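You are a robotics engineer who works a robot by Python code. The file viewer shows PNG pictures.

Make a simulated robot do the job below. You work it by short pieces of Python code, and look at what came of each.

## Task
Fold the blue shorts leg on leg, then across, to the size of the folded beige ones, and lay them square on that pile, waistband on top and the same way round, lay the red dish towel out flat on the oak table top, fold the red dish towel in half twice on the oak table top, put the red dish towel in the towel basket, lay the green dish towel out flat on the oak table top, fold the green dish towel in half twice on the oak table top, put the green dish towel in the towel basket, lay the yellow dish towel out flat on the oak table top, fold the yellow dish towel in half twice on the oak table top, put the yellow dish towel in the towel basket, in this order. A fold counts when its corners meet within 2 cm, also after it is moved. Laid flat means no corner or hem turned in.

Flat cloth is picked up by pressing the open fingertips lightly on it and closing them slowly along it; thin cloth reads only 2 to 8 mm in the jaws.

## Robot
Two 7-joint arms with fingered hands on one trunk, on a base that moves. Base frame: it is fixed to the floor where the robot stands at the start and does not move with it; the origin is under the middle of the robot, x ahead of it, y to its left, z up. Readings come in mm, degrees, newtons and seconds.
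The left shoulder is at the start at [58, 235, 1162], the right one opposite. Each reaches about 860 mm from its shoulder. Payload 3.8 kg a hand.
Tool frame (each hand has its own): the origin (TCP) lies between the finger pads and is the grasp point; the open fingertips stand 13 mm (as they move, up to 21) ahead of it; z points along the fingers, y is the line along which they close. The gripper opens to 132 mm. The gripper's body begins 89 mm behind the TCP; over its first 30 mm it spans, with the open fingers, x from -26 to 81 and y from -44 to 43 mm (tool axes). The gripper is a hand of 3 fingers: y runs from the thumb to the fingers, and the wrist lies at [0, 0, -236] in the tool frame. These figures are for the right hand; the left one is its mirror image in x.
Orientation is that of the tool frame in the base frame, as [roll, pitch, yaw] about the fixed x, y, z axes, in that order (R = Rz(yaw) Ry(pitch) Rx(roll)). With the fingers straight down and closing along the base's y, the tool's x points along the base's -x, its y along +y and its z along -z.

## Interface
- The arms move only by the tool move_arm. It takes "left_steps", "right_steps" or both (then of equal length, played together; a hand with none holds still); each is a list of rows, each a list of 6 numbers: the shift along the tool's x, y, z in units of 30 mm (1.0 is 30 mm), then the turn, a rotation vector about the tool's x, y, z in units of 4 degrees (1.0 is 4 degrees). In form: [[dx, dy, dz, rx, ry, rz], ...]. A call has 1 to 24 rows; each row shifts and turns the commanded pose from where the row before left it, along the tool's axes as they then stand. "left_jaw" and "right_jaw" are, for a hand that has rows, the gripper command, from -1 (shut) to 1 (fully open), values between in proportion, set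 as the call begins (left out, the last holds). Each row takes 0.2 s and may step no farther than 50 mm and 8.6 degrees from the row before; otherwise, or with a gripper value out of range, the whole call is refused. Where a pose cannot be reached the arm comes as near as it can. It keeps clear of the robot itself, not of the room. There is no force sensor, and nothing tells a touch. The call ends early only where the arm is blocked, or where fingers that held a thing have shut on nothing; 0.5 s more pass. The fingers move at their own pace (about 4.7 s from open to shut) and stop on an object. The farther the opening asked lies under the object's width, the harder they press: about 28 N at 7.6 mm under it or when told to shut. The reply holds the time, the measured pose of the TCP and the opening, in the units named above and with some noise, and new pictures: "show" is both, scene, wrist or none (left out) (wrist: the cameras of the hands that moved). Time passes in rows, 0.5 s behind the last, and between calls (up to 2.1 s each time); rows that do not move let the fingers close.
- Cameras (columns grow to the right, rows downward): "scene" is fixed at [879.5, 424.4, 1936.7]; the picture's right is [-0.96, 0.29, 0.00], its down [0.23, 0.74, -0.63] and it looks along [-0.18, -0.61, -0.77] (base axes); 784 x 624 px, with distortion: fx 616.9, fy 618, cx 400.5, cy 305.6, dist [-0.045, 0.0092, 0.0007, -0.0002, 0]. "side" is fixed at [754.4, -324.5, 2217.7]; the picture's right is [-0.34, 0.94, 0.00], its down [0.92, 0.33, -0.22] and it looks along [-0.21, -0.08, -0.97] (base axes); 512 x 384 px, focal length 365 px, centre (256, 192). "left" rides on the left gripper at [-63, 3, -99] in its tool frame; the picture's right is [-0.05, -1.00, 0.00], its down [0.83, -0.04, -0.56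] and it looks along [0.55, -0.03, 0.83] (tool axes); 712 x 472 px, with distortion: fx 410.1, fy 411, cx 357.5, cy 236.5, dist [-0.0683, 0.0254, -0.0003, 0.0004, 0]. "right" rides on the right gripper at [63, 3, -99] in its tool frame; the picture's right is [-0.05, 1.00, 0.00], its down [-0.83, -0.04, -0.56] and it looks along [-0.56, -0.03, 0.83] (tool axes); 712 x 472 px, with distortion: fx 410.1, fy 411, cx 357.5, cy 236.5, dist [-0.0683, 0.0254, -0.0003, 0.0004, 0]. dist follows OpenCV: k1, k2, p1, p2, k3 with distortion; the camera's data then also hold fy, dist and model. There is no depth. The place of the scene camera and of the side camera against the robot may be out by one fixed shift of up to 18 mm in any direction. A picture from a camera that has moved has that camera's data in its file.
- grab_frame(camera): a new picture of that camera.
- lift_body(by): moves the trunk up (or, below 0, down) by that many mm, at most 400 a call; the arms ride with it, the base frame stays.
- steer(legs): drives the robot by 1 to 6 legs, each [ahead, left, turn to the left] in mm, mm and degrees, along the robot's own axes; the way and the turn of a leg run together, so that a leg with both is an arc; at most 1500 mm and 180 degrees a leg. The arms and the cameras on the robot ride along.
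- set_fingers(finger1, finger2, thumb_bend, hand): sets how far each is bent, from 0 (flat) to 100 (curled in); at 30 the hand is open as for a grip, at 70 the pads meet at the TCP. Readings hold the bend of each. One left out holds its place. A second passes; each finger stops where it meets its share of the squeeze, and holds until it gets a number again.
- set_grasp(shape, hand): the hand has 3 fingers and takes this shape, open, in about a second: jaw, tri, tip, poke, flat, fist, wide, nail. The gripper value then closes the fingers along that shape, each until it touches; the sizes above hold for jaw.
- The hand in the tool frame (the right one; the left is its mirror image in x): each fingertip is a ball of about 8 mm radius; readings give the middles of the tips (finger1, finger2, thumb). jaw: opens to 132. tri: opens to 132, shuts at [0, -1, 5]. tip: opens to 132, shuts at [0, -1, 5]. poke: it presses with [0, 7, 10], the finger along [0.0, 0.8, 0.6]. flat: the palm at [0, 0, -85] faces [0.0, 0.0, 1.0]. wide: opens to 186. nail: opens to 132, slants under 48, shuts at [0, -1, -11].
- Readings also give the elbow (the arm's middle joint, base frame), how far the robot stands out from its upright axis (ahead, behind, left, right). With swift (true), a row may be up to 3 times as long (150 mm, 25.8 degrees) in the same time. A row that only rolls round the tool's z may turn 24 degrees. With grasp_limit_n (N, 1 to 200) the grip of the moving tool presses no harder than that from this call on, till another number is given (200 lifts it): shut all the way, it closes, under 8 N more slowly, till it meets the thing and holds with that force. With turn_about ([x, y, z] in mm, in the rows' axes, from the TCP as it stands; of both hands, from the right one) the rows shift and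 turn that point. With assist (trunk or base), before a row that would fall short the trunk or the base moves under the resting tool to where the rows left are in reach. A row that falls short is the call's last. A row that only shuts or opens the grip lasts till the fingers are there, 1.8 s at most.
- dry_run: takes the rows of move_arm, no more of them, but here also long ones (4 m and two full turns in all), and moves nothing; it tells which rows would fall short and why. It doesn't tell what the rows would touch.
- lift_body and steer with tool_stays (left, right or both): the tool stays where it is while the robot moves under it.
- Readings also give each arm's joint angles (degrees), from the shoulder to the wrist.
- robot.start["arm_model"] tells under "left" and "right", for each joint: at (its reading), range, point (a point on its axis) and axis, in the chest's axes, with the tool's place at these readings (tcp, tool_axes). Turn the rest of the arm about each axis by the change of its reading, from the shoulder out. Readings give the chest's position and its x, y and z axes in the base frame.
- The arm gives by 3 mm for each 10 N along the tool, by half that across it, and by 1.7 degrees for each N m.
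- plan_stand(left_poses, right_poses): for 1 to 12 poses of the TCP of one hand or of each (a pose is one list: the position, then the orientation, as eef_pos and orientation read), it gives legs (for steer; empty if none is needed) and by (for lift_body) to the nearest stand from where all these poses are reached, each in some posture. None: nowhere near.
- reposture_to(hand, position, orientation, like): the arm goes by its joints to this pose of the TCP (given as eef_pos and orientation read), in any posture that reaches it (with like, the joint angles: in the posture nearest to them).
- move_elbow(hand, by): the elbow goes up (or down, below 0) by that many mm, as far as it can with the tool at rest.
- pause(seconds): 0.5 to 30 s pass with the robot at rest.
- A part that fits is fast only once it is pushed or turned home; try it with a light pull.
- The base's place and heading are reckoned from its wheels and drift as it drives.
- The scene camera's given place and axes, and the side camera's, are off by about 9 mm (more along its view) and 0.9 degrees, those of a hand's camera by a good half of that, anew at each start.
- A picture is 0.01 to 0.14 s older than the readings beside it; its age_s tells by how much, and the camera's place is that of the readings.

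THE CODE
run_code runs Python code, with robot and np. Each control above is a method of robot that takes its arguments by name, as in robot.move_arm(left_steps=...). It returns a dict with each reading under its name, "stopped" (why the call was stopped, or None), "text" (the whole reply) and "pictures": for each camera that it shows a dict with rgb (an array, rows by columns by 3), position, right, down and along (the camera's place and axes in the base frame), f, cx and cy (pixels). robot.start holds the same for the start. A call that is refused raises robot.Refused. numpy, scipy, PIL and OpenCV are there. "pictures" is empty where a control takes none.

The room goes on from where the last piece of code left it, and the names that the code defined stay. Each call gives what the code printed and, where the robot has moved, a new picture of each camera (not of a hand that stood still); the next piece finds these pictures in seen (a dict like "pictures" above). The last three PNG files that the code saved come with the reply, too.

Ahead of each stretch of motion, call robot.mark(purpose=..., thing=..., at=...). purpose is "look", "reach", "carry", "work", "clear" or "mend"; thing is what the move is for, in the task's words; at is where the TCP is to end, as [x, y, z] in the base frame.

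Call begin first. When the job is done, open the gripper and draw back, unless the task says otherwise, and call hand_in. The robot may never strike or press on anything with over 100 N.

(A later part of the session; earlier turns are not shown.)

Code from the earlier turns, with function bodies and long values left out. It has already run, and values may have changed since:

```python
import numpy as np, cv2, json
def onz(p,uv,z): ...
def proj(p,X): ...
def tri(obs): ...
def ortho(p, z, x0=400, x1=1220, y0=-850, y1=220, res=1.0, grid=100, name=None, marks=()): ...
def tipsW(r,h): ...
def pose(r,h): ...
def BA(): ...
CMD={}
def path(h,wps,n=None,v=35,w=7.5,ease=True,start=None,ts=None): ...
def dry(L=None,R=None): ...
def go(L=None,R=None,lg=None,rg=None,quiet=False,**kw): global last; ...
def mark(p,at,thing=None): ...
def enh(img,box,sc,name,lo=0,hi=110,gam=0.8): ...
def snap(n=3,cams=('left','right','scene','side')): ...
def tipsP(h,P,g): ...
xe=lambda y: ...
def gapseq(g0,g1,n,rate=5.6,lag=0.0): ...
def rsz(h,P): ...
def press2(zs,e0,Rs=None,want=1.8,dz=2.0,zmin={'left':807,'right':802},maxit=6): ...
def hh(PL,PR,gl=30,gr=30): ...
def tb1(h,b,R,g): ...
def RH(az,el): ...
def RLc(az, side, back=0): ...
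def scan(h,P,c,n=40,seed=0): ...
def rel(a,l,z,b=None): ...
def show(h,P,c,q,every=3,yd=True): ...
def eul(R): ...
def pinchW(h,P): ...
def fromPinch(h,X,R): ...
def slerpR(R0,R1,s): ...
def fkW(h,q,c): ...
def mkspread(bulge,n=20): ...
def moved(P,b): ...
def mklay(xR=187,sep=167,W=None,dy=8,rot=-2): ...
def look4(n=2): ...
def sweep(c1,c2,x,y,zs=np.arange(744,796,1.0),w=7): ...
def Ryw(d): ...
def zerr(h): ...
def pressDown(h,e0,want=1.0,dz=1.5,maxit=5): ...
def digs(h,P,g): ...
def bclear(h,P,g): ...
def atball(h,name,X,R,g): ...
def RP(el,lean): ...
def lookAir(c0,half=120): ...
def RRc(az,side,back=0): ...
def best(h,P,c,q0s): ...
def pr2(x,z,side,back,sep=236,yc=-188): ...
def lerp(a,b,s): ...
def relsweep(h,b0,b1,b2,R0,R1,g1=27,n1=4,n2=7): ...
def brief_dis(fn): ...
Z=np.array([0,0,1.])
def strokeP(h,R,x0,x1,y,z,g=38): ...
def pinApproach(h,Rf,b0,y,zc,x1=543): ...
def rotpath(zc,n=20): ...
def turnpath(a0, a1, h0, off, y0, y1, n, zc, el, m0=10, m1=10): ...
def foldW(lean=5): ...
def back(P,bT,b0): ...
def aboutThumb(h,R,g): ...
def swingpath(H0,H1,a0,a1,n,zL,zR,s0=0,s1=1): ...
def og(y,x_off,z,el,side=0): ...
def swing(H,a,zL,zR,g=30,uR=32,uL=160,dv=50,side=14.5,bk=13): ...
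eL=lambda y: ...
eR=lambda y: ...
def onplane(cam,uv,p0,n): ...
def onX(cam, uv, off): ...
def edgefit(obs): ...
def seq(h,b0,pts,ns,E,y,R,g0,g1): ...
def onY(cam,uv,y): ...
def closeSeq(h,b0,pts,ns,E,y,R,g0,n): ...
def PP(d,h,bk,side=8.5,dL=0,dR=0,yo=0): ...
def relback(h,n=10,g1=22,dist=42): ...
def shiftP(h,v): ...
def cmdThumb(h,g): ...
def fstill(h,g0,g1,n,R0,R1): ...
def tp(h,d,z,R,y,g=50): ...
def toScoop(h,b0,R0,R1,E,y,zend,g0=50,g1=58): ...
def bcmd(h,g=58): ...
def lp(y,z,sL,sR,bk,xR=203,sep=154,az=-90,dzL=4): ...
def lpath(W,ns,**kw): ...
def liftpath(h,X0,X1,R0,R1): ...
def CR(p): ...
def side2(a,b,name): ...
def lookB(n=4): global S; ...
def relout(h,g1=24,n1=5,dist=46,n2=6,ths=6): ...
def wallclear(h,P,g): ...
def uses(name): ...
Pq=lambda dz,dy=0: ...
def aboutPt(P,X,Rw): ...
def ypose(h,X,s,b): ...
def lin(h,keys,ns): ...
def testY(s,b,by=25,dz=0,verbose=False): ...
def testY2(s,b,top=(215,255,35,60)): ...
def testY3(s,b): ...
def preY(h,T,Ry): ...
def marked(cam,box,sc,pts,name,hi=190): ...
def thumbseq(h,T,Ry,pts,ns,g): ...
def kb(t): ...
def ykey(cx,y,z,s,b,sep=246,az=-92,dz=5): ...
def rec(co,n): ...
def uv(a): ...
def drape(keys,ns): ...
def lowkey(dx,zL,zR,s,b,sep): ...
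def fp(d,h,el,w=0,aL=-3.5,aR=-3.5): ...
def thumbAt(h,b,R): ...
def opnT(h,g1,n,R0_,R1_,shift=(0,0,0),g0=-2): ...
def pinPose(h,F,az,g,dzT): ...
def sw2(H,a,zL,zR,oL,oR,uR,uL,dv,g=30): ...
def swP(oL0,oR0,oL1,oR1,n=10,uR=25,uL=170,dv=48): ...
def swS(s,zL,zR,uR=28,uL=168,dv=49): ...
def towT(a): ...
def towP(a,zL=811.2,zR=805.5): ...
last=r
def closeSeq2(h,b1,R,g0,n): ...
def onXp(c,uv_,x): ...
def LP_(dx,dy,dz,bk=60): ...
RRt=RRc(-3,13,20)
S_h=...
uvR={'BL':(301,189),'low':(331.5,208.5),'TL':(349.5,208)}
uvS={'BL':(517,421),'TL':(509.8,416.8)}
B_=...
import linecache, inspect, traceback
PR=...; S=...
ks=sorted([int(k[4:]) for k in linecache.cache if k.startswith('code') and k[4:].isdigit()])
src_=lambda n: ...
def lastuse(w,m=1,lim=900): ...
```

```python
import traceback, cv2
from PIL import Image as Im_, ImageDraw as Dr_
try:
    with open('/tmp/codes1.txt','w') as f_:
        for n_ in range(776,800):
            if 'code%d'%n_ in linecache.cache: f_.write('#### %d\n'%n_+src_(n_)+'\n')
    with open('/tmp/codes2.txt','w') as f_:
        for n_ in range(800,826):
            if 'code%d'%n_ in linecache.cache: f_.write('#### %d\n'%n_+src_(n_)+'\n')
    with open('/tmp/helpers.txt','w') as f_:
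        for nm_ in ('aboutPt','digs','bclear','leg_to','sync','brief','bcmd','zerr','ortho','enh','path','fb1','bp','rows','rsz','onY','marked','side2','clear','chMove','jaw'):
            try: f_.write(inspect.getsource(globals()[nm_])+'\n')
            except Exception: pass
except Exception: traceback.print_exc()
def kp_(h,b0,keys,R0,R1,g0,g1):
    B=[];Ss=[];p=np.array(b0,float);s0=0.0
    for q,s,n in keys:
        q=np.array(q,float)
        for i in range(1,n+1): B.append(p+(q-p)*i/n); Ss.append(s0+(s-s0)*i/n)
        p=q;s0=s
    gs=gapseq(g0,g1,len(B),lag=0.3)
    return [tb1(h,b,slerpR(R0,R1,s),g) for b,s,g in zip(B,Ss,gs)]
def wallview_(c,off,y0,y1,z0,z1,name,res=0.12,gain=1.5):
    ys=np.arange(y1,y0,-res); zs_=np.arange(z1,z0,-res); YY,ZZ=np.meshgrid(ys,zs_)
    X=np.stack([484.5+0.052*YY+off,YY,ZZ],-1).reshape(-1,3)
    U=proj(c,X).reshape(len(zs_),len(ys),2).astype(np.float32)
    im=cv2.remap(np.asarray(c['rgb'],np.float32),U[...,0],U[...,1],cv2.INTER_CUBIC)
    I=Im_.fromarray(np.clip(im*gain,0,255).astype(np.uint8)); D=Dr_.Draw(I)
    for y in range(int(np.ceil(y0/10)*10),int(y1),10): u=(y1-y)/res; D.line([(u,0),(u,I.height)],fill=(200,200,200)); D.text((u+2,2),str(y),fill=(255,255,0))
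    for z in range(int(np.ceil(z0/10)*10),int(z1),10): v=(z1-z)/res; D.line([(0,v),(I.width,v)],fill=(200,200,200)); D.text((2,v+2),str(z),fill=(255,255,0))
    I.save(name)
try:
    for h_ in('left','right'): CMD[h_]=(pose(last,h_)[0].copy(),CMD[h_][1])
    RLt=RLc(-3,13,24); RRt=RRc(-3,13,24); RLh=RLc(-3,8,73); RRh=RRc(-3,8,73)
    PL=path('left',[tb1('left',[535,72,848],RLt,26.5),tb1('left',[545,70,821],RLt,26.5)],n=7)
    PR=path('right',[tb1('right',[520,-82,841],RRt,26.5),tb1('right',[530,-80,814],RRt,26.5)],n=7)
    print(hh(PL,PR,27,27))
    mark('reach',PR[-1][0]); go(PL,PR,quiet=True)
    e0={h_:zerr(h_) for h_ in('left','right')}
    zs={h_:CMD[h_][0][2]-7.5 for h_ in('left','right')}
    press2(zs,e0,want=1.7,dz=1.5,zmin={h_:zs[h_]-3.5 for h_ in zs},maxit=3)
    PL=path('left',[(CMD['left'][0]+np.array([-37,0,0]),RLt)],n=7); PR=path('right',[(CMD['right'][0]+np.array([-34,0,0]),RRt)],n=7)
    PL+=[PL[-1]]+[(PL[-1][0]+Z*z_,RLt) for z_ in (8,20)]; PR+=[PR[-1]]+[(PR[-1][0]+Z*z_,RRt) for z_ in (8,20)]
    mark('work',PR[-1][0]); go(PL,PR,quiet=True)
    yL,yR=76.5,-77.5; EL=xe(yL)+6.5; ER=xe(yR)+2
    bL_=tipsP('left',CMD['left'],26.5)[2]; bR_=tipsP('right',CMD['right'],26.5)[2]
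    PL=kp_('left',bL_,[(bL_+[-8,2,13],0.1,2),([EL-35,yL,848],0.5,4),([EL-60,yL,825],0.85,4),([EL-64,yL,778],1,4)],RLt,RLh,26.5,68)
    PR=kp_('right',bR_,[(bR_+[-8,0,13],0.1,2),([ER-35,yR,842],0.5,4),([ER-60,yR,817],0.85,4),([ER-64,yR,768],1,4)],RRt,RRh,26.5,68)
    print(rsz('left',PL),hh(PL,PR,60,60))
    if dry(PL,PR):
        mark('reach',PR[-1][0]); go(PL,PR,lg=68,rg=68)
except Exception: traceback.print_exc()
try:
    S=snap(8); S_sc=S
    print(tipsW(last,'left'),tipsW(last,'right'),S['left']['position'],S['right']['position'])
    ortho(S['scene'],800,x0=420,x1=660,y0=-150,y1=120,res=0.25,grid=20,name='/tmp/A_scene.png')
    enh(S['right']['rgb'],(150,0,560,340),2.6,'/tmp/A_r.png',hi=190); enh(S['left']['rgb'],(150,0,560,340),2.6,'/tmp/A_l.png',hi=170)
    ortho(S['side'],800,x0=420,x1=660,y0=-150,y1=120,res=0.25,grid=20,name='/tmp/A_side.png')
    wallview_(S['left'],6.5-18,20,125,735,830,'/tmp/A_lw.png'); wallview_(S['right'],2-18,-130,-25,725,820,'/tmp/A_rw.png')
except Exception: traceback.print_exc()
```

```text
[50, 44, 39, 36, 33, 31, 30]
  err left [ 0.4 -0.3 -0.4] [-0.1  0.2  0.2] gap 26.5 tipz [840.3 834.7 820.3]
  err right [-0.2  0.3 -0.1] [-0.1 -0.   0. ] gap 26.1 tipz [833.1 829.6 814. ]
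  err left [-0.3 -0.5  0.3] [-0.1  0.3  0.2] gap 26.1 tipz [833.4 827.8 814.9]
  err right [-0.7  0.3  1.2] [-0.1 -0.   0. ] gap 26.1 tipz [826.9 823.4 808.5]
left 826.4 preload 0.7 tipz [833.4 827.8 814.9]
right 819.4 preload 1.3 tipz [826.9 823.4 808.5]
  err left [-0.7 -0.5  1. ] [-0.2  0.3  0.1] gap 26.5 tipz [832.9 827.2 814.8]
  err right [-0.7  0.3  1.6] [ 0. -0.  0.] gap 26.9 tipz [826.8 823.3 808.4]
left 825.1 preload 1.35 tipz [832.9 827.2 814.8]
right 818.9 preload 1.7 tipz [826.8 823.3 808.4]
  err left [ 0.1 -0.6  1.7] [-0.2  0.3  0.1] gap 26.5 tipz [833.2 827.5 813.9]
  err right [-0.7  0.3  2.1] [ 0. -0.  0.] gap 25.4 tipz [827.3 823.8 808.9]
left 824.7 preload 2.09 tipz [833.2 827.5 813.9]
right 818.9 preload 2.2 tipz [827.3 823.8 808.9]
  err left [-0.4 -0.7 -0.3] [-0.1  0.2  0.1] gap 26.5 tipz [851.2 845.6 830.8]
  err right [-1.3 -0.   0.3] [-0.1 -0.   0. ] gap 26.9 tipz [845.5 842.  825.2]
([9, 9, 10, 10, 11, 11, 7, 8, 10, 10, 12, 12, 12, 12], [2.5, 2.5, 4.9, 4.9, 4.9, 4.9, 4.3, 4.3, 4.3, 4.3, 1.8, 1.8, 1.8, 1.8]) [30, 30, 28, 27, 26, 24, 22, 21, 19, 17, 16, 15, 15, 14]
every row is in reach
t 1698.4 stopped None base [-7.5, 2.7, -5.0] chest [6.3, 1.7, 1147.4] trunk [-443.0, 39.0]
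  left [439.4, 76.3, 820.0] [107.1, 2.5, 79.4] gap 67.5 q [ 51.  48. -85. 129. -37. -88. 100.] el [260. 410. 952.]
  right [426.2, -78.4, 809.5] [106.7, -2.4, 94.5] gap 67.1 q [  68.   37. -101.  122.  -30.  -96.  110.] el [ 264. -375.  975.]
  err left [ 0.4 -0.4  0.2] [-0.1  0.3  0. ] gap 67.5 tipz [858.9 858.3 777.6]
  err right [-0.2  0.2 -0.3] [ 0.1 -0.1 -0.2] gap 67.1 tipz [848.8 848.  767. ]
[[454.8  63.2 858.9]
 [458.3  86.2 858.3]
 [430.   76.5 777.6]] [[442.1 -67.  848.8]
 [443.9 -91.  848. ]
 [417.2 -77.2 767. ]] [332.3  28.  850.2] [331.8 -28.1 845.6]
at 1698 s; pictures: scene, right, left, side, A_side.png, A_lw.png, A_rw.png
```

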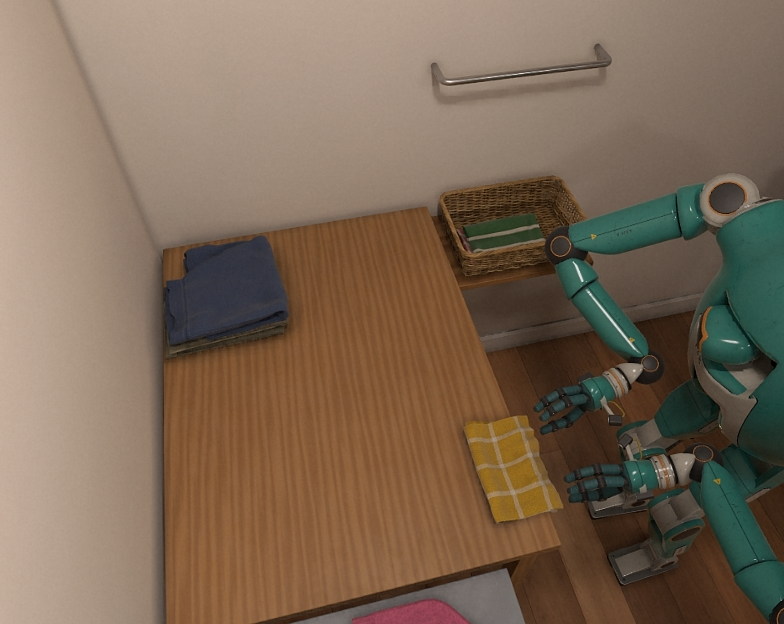

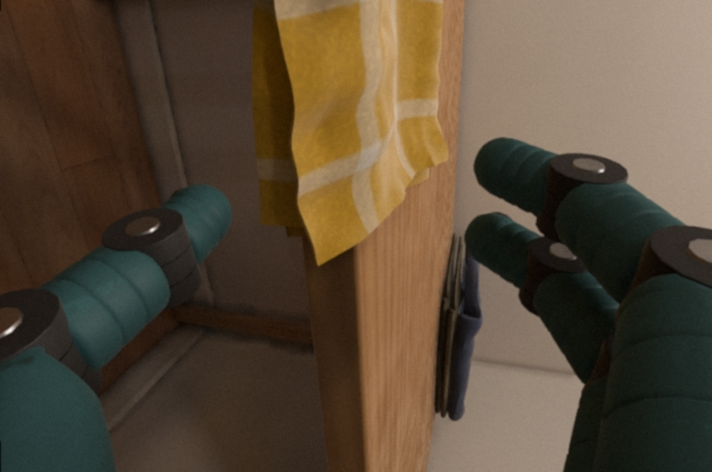

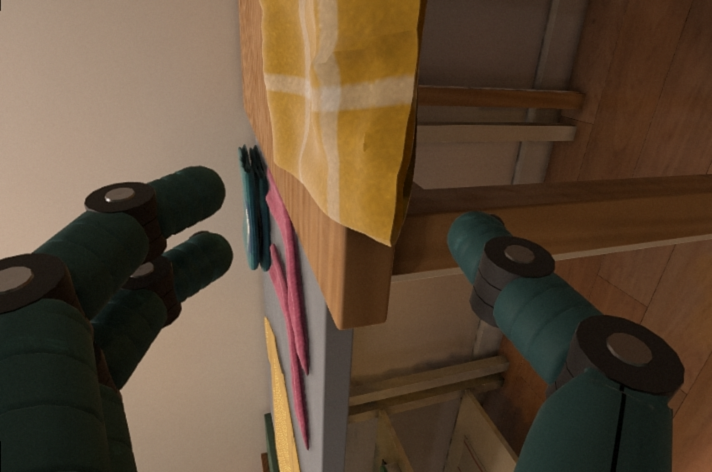

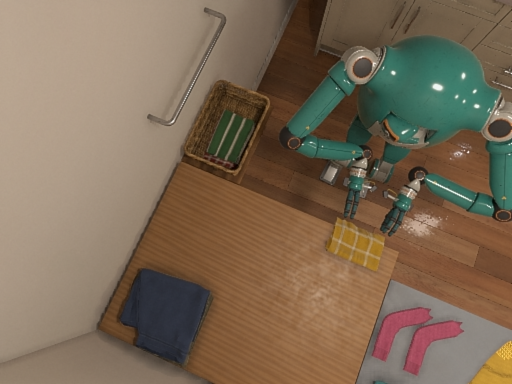

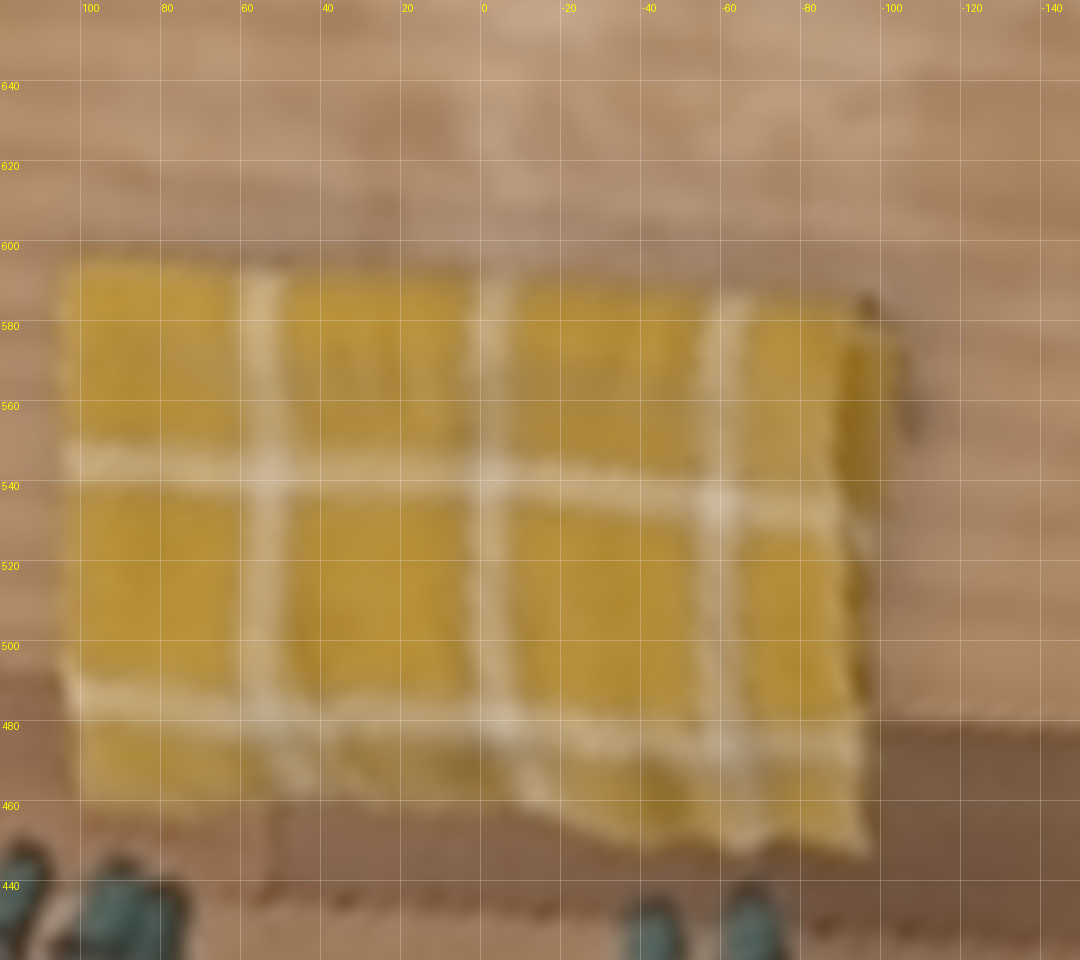

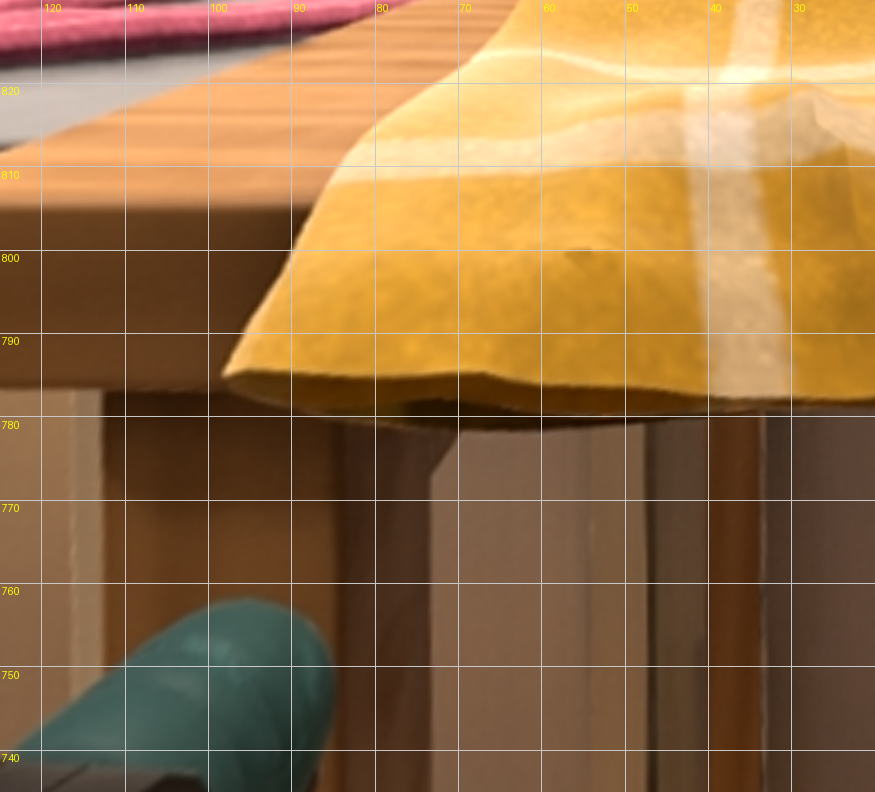

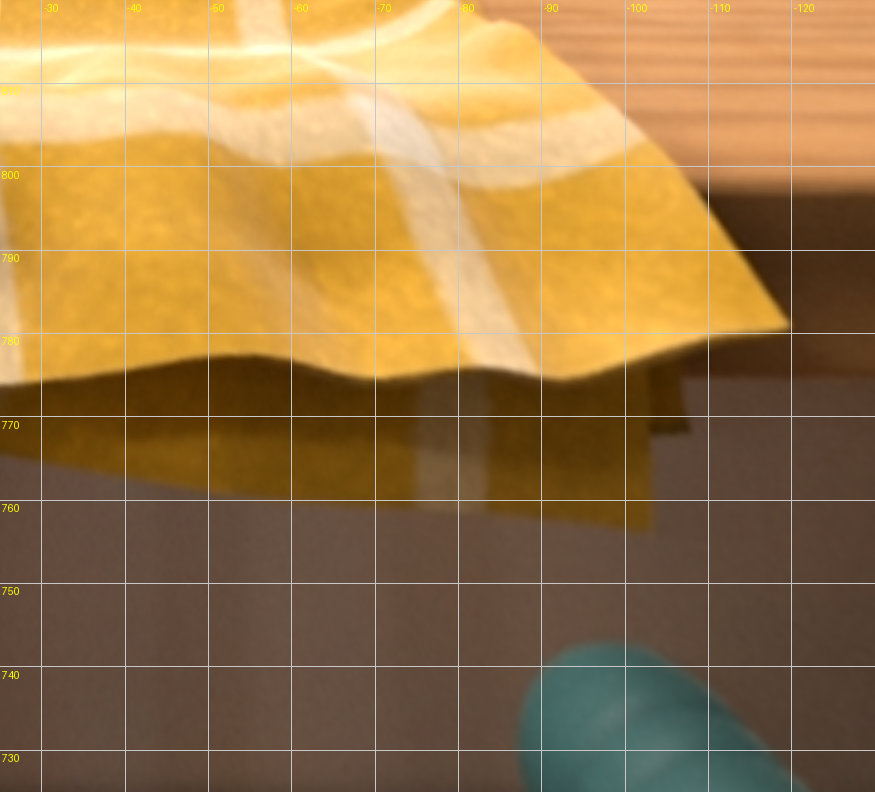

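View /tmp/codes1.txt

```text
     1	#### 776
     2	yL,yR=60,-94
     3	EL=xe(yL)+6.5; ER=xe(yR)+2
     4	print(EL,ER, eul(RLh), eul(RRh))
     5	def toScoop(h,b0,R0,R1,E,y,zend,g0=50,g1=58):
     6	    keys=[(b0,0.0),(b0+np.array([-2,0,16]),0.03),(np.array([b0[0]-25,b0[1]*0.7+y*0.3,b0[2]+28]),0.25),(np.array([E-35,y*0.8+b0[1]*0.2,b0[2]+26]),0.6),(np.array([E-58,y,b0[2]+8]),0.9),(np.array([E-60,y,zend]),1.0)]
     7	    ns=[2,2,3,3,3]
     8	    P=[];tot=sum(ns);k=0
     9	    for (a,sa),(b,sb),n in zip(keys[:-1],keys[1:],ns):
    10	        for i in range(1,n+1):
    11	            t=i/n;k+=1
    12	            R=slerpR(R0,R1,sa+(sb-sa)*t)
    13	            P.append(tb1(h,a+(b-a)*t,R,g1 if k>2 else g0+(g1-g0)*k/2))
    14	    return P
    15	bL=tipsP('left',CMD['left'],50)[2]; bR=tipsP('right',CMD['right'],50)[2]
    16	print(bL,bR)
    17	PL=toScoop('left',np.array(bL),RLt,RLh,EL,yL,785); PR=toScoop('right',np.array(bR),RRt,RRh,ER,yR,773)
    18	print(rsz('left',PL),rsz('right',PR))
    19	print(hh(PL,PR,58,58))
    20	for p in PL: print(np.round(tipsP('left',p,58)[2]),end=' ')
    21	print(dry(PL,PR))
    22	
    23	#### 777
    24	mark('reach',list(PR[-1][0]))
    25	go(PL,PR,lg=58,rg=58)
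    26	print(tipsW(last,'left'),tipsW(last,'right'))
    27	S=snap(3)
    28	for k in ['left','right']:
    29	    im=Image.fromarray(np.clip(S[k]['rgb'],0,255).astype(np.uint8)); im.resize((1068,708),Image.LANCZOS).save(f'/tmp/{k}.png')
    30	ortho(S['scene'],803,380,760,-260,200,res=0.5,grid=50,name='/tmp/o.png')
    31	
    32	#### 778
    33	S=snap(6)
    34	enh(S['right']['rgb'],(220,60,460,280),4,'/tmp/right.png',hi=130)
    35	enh(S['left']['rgb'],(260,40,500,280),4,'/tmp/left.png',hi=110)
    36	ortho(S['scene'],803,420,640,-160,120,res=0.3,grid=50,name='/tmp/o.png')
    37	print(inspect.signature(onX), inspect.signature(onY))
    38	for off in (0,-5,-10,-20,-30):
    39	    print(off,'R low corner',np.round(onX(S['right'],(275,226),off)),'R up corner',np.round(onX(S['right'],(319,241),off)),'R edge',np.round(onX(S['right'],(297,200),off)),'| L corner',np.round(onX(S['left'],(430,243),off)),'L mid',np.round(onX(S['left'],(440,100),off)))
    40	
    41	#### 779
    42	def bcmd(h,g=58): return np.array(tipsP(h,CMD[h],g)[2])
    43	PL=seq('left',bcmd('left'),[(-58,768),(-48,755)],[2,2],EL,yL,RLh,58,58)
    44	PR=seq('right',bcmd('right'),[(-60,756),(-52,742)],[2,2],ER,yR,RRh,58,58)
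    45	print([np.round(tipsP('right',p,58)[2]) for p in PR])
    46	mark('reach',list(PR[-1][0]))
    47	go(PL,PR)
    48	S=snap(6)
    49	enh(S['right']['rgb'],(240,20,520,280),3.5,'/tmp/right.png',hi=130)
    50	enh(S['left']['rgb'],(200,20,480,280),3.5,'/tmp/left.png',hi=110)
    51	print(S['right']['position'],S['left']['position'])
    52	
    53	#### 780
    54	c1=dict(S['right']); c0=dict(S['right']); c0['position']=np.array(c1['position'])+np.array([428.2-436.2,0.2,809.4-779.1])
    55	for nm,a,b in [('ply1 corner',(275,226),(346,243)),('top corner',(319,241),(399,261)),('speck',(295.5,176),(379,189)),('speck2',(276,69),(364,66)),('edge bend',(299.5,211),(380,223)),('ply1 inner',(295,215),(366,232))]:
    56	    print(nm,tri([(c0,a),(c1,b)]))
    57	l1=dict(S['left']); l0=dict(S['left']); l0['position']=np.array(l1['position'])+np.array([440.2-452.5,-0.6,822.8-792.6])
    58	print('L corner',tri([(l0,(428,245)),(l1,(369,264))]))
    59	for off in (-4,-10): print(off,[np.round(onX(S['left'],uv,off)) for uv in [(373,245),(375,160),(380,80),(386,20)]],[np.round(onX(S['right'],uv,off)) for uv in [(346,243),(335,170),(325,80),(321,20)]])
    60	
    61	#### 781
    62	ptsL=[(-18,756),(-1,759),(-3,763),(-13,768),(-15,778),(-18,789),(-15,796)]
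    63	ptsR=[(-18,744),(-2,747),(-3,753),(-13,757),(-19,767),(-22,780),(-19,786)]
    64	ns=[2,2,1,1,2,2,1]
    65	PL=seq('left',bcmd('left'),ptsL,ns,EL,yL,RLh,58,58)
    66	PR=seq('right',bcmd('right'),ptsR,ns,ER,yR,RRh,58,58)
    67	mark('reach',list(PR[-1][0]))
    68	go(PL,PR)
    69	S=snap(4)
    70	enh(S['right']['rgb'],(160,20,520,300),2.8,'/tmp/right.png',hi=150)
    71	enh(S['left']['rgb'],(190,20,550,300),2.8,'/tmp/left.png',hi=130)
    72	ortho(S['scene'],803,400,640,-160,120,res=0.3,grid=50,name='/tmp/o.png')
    73	
    74	#### 782
    75	print(tipsW(last,'left')[2],tipsW(last,'right')[2])
    76	for z in (803,808,813,818):
    77	    print(z,'L',[np.round(onz(S['left'],uv,z)) for uv in [(418,343),(445,280),(465,235),(495,160)]])
    78	for z in (794,799,804,809):
    79	    print(z,'R top',[np.round(onz(S['right'],uv,z)) for uv in [(289,310),(257,240),(226,180)]],'low',[np.round(onz(S['right'],uv,z)) for uv in [(230,308),(222,260),(185,198)]])
    80	sc_=S['scene']
    81	enh(sc_['rgb'],(490,395,590,515),8,'/tmp/o.png',hi=170)
    82	for h in ('left','right'):
    83	    print(h,[np.round(proj(sc_,t),1) for t in tipsW(last,h)])
    84	
    85	#### 783
    86	PL=closeSeq('left',bcmd('left'),[(-19,800),(-20,803)],[2,2],EL,yL,RLh,58,14)
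    87	PR=closeSeq('right',bcmd('right'),[(-17,790),(-14,793)],[2,2],ER,yR,RRh,58,14)
    88	print(np.round([p[0] for p in PL][::2])); print(np.round([p[0] for p in PR][::2]))
    89	mark('reach',list(PR[-1][0]))
    90	go(PL,PR,lg=-8,rg=-8)
    91	for h in ('left','right'):
    92	    t=np.array(last[h+'_fingertips']); print(h,t.round(1), t[:2,1].mean()-t[2,1]-17)
    93	S=snap(4)
    94	enh(S['right']['rgb'],(160,20,520,380),2.8,'/tmp/right.png',hi=150)
    95	enh(S['left']['rgb'],(190,20,550,380),2.8,'/tmp/left.png',hi=130)
    96	ortho(S['scene'],803,400,640,-160,120,res=0.3,grid=50,name='/tmp/o.png')
    97	
    98	#### 784
    99	S=snap(8)
   100	enh(S['right']['rgb'],(280,190,400,330),7,'/tmp/right.png',hi=110)
   101	enh(S['right']['rgb'],(190,0,370,200),5,'/tmp/right2.png',hi=110)
   102	enh(S['left']['rgb'],(360,0,520,200),5,'/tmp/left.png',hi=90)
   103	print(S['right']['position'], [np.round(proj(S['right'],t)) for t in tipsW(last,'right')])
   104	
   105	#### 785
   106	for y in (-104,-108,-112,-116,-120,-124):
   107	    print(y,'ply1',np.round(onY(S['right'],(313,278),y)),'ply1 edge',np.round(onY(S['right'],(332,252),y)),'ply2',np.round(onY(S['right'],(338,314),y)),'ply4',np.round(onY(S['right'],(359,302),y)))
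   108	print(tipsW(last,'right'))
   109	# earlier views of the ply-1 patch
   110	for y in (-112,-116,-120,-124,-128): print(y,np.round(onY(c1,(366,236),y)),np.round(onY(c1,(385,238),y)))
   111	
   112	#### 786
   113	print(mklay.__code__.co_names, mklay.__code__.co_consts, mklay.__code__.co_varnames)
   114	print(bclear.__code__.co_names, bclear.__code__.co_consts)
   115	print(show.__code__.co_names, chMove.__code__.co_names, inspect.signature(chMove))
   116	o=mklay()
   117	print(type(o),len(o))
   118	for a,b in zip(*o[:2]):
   119	    print(np.round(pinchW('left',a)),np.round(eul(a[1])),np.round(pinchW('right',b)),np.round(eul(b[1])))
   120	print(pinchW('left',CMD['left']),pinchW('right',CMD['right']))
   121	
   122	#### 787
   123	print(BK)
   124	def lp(y,z,sL,sR,bk,xR=203,sep=154,az=-90,dzL=4):
   125	    ux=np.array([-np.sin(np.radians(az)),np.cos(np.radians(az)),0])
   126	    XR=np.array([xR,y,z]); XL=XR+ux*sep+np.array([0,0,dzL])
   127	    return fromPinch('left',XL,RLc(az,sL,bk)),fromPinch('right',XR,RRc(az,sR,bk))
   128	def lpath(W,ns,**kw):
   129	    out=[]
   130	    for a,b,n in zip(W[:-1],W[1:],ns):
   131	        a=np.array(a,float);b=np.array(b,float)
   132	        for i in range(1,n+1): out.append(lp(*(a+(b-a)*i/n),**kw))
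   133	    return [o[0] for o in out],[o[1] for o in out]
   134	W=[(-414,985,14,10,20),(-414,930,14,10,20),(-475,918,14,10,22),(-535,915,13,10,26),(-570,888,12,10,26),(-596,848,10,10,26),(-620,810,9,10,24),(-642,790,8,10,20),(-660,780,8,10,18)]
   135	LL,LR=lpath(W,[2,2,2,2,2,2,2,2])
   136	print(hh(LL,LR,0,0))
   137	print([bclear('left',p,8) for p in LL[6:]]); print([bclear('right',p,8) for p in LR[6:]])
   138	bT=(205,25,-90); b0=tuple(last['robot x, y, heading']) if 'robot x, y, heading' in last else None
   139	print(b0,[k for k in last.keys()])
   140	
   141	#### 788
   142	CL,CR=lp(*W[0])
   143	QL=back(CL,bT,b0); QR=back(CR,bT,b0)
   144	print(np.round(pinchW('left',QL)),np.round(eul(QL[1])),np.round(pinchW('right',QR)),np.round(eul(QR[1])))
   145	XL0=pinchW('left',CMD['left']); XR0=pinchW('right',CMD['right'])
   146	XL1=pinchW('left',QL); XR1=pinchW('right',QR)
   147	print(XL0,XR0,np.linalg.norm(XL0-XR0),np.linalg.norm(XL1-XR1))
   148	def liftpath(h,X0,X1,R0,R1):
   149	    keys=[(X0,0),(X0+fx*1+Z*14,0.05),(X0+fx*8+Z*50,0.3),(X0+fx*20+Z*95,0.6),(X0+fx*12+Z*135+(X1-X0)*np.array([0,.15,0]),0.8),(X0+(X1-X0)*np.array([.4,.55,.93]),0.95),(X1,1)]
   150	    ns=[2,2,3,2,2,3];P=[]
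   151	    for (a,sa),(b,sb),n in zip(keys[:-1],keys[1:],ns):
   152	        for i in range(1,n+1):
   153	            t=i/n; P.append(fromPinch(h,a+(b-a)*t,slerpR(R0,R1,sa+(sb-sa)*t)))
   154	    return P
   155	PL=liftpath('left',XL0,XL1,CMD['left'][1],QL[1]); PR=liftpath('right',XR0,XR1,CMD['right'][1],QR[1])
   156	print(rsz('left',PL),rsz('right',PR)); print(hh(PL,PR,0,0))
   157	print([round(float(np.linalg.norm(pinchW('left',a)-pinchW('right',b))),1) for a,b in zip(PL,PR)])
   158	print(dry(PL,PR))
   159	ch=chest(last)
   160	qL=show('left',PL,ch,last['left_joint angles'],4); qR=show('right',PR,ch,last['right_joint angles'],4)
   161	print(qL,qR)
   162	
   163	#### 789
   164	print(LIM)
   165	chT=chMove(bT)
   166	_=show('left',LL,chT,qL[-1][1],3); _=show('right',LR,chT,qR[-1][1],3)
   167	mark('carry',list(PR[-1][0]))
   168	go(PL,PR)
   169	for h in ('left','right'):
   170	    t=np.array(last[h+'_fingertips']); print(h, round(t[:2,1].mean()-t[2,1],1))
   171	S=snap(4)
   172	enh(S['right']['rgb'],(160,0,520,380),2.6,'/tmp/right.png',hi=150)
   173	enh(S['left']['rgb'],(190,0,550,380),2.6,'/tmp/left.png',hi=130)
   174	enh(S['scene']['rgb'],(490,380,640,540),6,'/tmp/o.png',hi=170)
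   175	
   176	#### 790
   177	import dis
   178	CRpose,CLpose=CR,CL
   179	ins=[(i.opname,i.argrepr) for i in dis.get_instructions(adj)]
   180	print([a for o,a in ins if a][:80])
   181	import types
   182	users=[n for n,v in list(globals().items()) if isinstance(v,types.FunctionType) and any(x in v.__code__.co_names for x in ('CR','CL','W','QL','QR','LL','LR','lp','EL','ER','ns','S','c0','c1','l0','l1','d','ch'))]
   183	for n in users: print(n,[x for x in globals()[n].__code__.co_names if x in ('CR','CL','W','QL','QR','LL','LR','lp','EL','ER','ns','S','c0','c1','l0','l1','d','ch')])
   184	
   185	#### 791
   186	print([(i.opname,i.argrepr) for i in dis.get_instructions(adj)][18:50])
   187	print([(i.opname,i.argrepr) for i in dis.get_instructions(proj)][:30])
   188	def CR(p): return np.array([p['right'],p['down'],p['along']],float).T
   189	S=snap(6)
   190	print([np.round(proj(S['right'],t)) for t in tipsW(last,'right')],'expected about (368,169),(375,239),(323,211)')
   191	enh(S['right']['rgb'],(240,0,420,340),3,'/tmp/right.png',hi=150)
   192	enh(S['left']['rgb'],(290,0,470,340),3,'/tmp/left.png',hi=130)
   193	enh(S['scene']['rgb'],(510,360,650,530),6,'/tmp/o.png',hi=170)
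   194	
   195	#### 792
   196	def CR(p): return np.array([p['right'],p['down'],p['along']],float)
   197	S=snap(1)
   198	print([np.round(proj(S['right'],t)) for t in tipsW(last,'right')])
   199	leg=leg_to(bT); print(leg)
   200	mark('carry',[203,-414,990])
   201	r=robot.steer(legs=[leg]); last=r; sync(); brief(r)
   202	print(pinchW('left',CMD['left']),pinchW('right',CMD['right']))
   203	
   204	#### 793
   205	S=snap(4)
   206	def side2(a,b,name):
   207	    A=Image.open(a);B=Image.open(b);I=Image.new('RGB',(A.width+B.width,max(A.height,B.height)));I.paste(A,(0,0));I.paste(B,(A.width,0));I.save(name)
   208	for z,nm in ((845,'rim'),(757,'red')):
   209	    for k in ('left','right'):
   210	        c=dict(S[k]); c['rgb']=np.clip(np.array(c['rgb'],float)*1.7,0,255).astype(np.uint8)
   211	        ortho(c,z,60,480,-770,-450,res=0.6,grid=50,name=f'/tmp/t_{k}.png')
   212	    side2('/tmp/t_left.png','/tmp/t_right.png',f'/tmp/{nm}.png')
   213	import os
   214	os.remove('/tmp/t_left.png');os.remove('/tmp/t_right.png')
   215	
   216	#### 794
   217	kw=dict(az=-92,xR=203,dzL=5)
   218	A=lp(-420,932,14,10,20,**kw)
   219	PL=path('left',[A[0]],n=4,ease=False); PR=path('right',[A[1]],n=4,ease=False)
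   220	W2=[(-420,932,14,10,20),(-475,918,14,10,22),(-535,915,13,10,26),(-570,888,12,10,26),(-596,848,10,10,26),(-620,815,9,10,25)]
   221	a,b=lpath(W2,[3,3,3,3,3],**kw); PL+=a; PR+=b
   222	print(rsz('left',PL),hh(PL,PR,0,0))
   223	print([round(float(np.linalg.norm(pinchW('left',a)-pinchW('right',b))),1) for a,b in zip(PL,PR)])
   224	if dry(PL,PR):
   225	    mark('carry',list(PR[-1][0]))
   226	    go(PL,PR)
   227	    look3()
   228	
   229	#### 795
   230	S=snap(4)
   231	for z in (760,768,776):
   232	    print(z,'R spine',[np.round(onz(S['right'],uv,z)) for uv in [(165,5),(195,140),(222,228)]],'L spine',[np.round(onz(S['left'],uv,z)) for uv in [(528,5),(505,140),(478,250)]])
   233	for z in (760,775,790):
   234	    print(z,'R belly',[np.round(onz(S['right'],uv,z)) for uv in [(394,5),(400,140)]],'L belly',[np.round(onz(S['left'],uv,z)) for uv in [(305,5),(315,150)]])
   235	print('red R',[np.round(onz(S['right'],uv,757)) for uv in [(50,5),(140,208),(441,5),(443,140)]])
   236	print('red L',[np.round(onz(S['left'],uv,757)) for uv in [(645,5),(578,295),(259,5),(275,170)]])
   237	for z in (757,):
   238	    for k in ('left','right'):
   239	        c=dict(S[k]); c['rgb']=np.clip(np.array(c['rgb'],float)*2.0,0,255).astype(np.uint8)
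   240	        ortho(c,z,130,440,-740,-500,res=0.45,grid=50,name=f'/tmp/t_{k}.png')
   241	    side2('/tmp/t_left.png','/tmp/t_right.png','/tmp/red.png')
   242	os.remove('/tmp/t_left.png');os.remove('/tmp/t_right.png')
   243	
   244	#### 796
   245	W3=[(-620,815,9,10,25),(-608,845,10,10,24),(-590,878,11,10,23),(-570,897,12,10,22),(-551,897,12,10,22)]
   246	PL,PR=lpath(W3,[3,3,3,3],**kw)
   247	print([bclear('left',p,8) for p in PL][::2],[bclear('right',p,8) for p in PR][::2])
   248	mark('mend',list(PR[-1][0]))
   249	go(PL,PR)
   250	S=snap(4)
   251	enh(S['right']['rgb'],(0,0,712,472),1.5,'/tmp/right.png',hi=140)
   252	enh(S['left']['rgb'],(0,0,712,472),1.5,'/tmp/left.png',hi=110)
   253	enh(S['scene']['rgb'],(440,160,600,290),6,'/tmp/o.png',hi=170)
   254	
   255	#### 797
   256	for z in (770,778,786):
   257	    print(z,'L spine',[np.round(onz(S['left'],uv,z)) for uv in [(448,5),(434,120),(425,190)]],'R',[np.round(onz(S['right'],uv,z)) for uv in [(240,5),(268,110),(284,190)]])
   258	print('red L',[np.round(onz(S['left'],uv,757)) for uv in [(456,20),(440,215),(230,5),(244,150)]],'red R',[np.round(onz(S['right'],uv,757)) for uv in [(245,30),(264,105),(470,5),(468,108)]])
   259	
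   260	#### 798
   261	W4=[(-551,897,12,10,22),(-551,880,12,10,21),(-560,870,11.5,10,20),(-585,849,10.5,10,18),(-610,825,9.5,9.5,17),(-633,801,8.5,9,16),(-648,787,8,8.5,16)]
   262	PL,PR=lpath(W4,[2,2,3,3,3,3],**kw)
   263	print([bclear('left',p,8) for p in PL][::2],[bclear('right',p,8) for p in PR][::2],hh(PL,PR,0,0))
   264	mark('carry',list(PR[-1][0]))
   265	go(PL,PR)
   266	def lookB(n=4):
   267	    global S
   268	    S=snap(n)
   269	    enh(S['right']['rgb'],(0,0,712,472),1.5,'/tmp/right.png',hi=120)
   270	    enh(S['left']['rgb'],(0,0,712,472),1.5,'/tmp/left.png',hi=100)
   271	    enh(S['scene']['rgb'],(440,160,600,290),6,'/tmp/t1.png',hi=170)
   272	    enh(S['side']['rgb'],(180,80,280,180),7.8,'/tmp/t2.png',hi=170)
   273	    side2('/tmp/t1.png','/tmp/t2.png','/tmp/o.png'); os.remove('/tmp/t1.png'); os.remove('/tmp/t2.png')
   274	lookB()
   275	
   276	#### 799
   277	print(S['left']['position'],S['right']['position'])
   278	for z in (757,765,775,785):
   279	    print(z,'L',[np.round(onz(S['left'],uv,z))[:2] for uv in [(447,20),(560,20),(615,20),(665,20),(490,280),(525,282),(580,296)]],'R',[np.round(onz(S['right'],uv,z))[:2] for uv in [(236,20),(108,20),(60,20),(10,25),(165,258),(130,258),(98,275)]])
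   280	sc_=S['scene']
   281	for nm,uv in [('B right end',(544.5,235.3)),('A right end',(532,228.5)),('B mid',(510,240)),('A mid',(510,234.5)),('red far',(500,219))]:
   282	    print(nm,[np.round(onz(sc_,uv,z))[:2] for z in (757,765,775,785)])
   283	sd_=S['side']
   284	for nm,uv in [('B right end',(244,116.5)),('A right end',(233,119)),('edge corner',(248,118.5)),('red far corner',(220,115)),('B mid',(236,134)),('edge mid',(239.5,136.5))]:
   285	    print(nm,[np.round(onz(sd_,uv,z))[:2] for z in (757,775)])
   286	enh(S['left']['rgb'],(400,120,712,380),3.2,'/tmp/left.png',hi=80)
   287	
   288	
```

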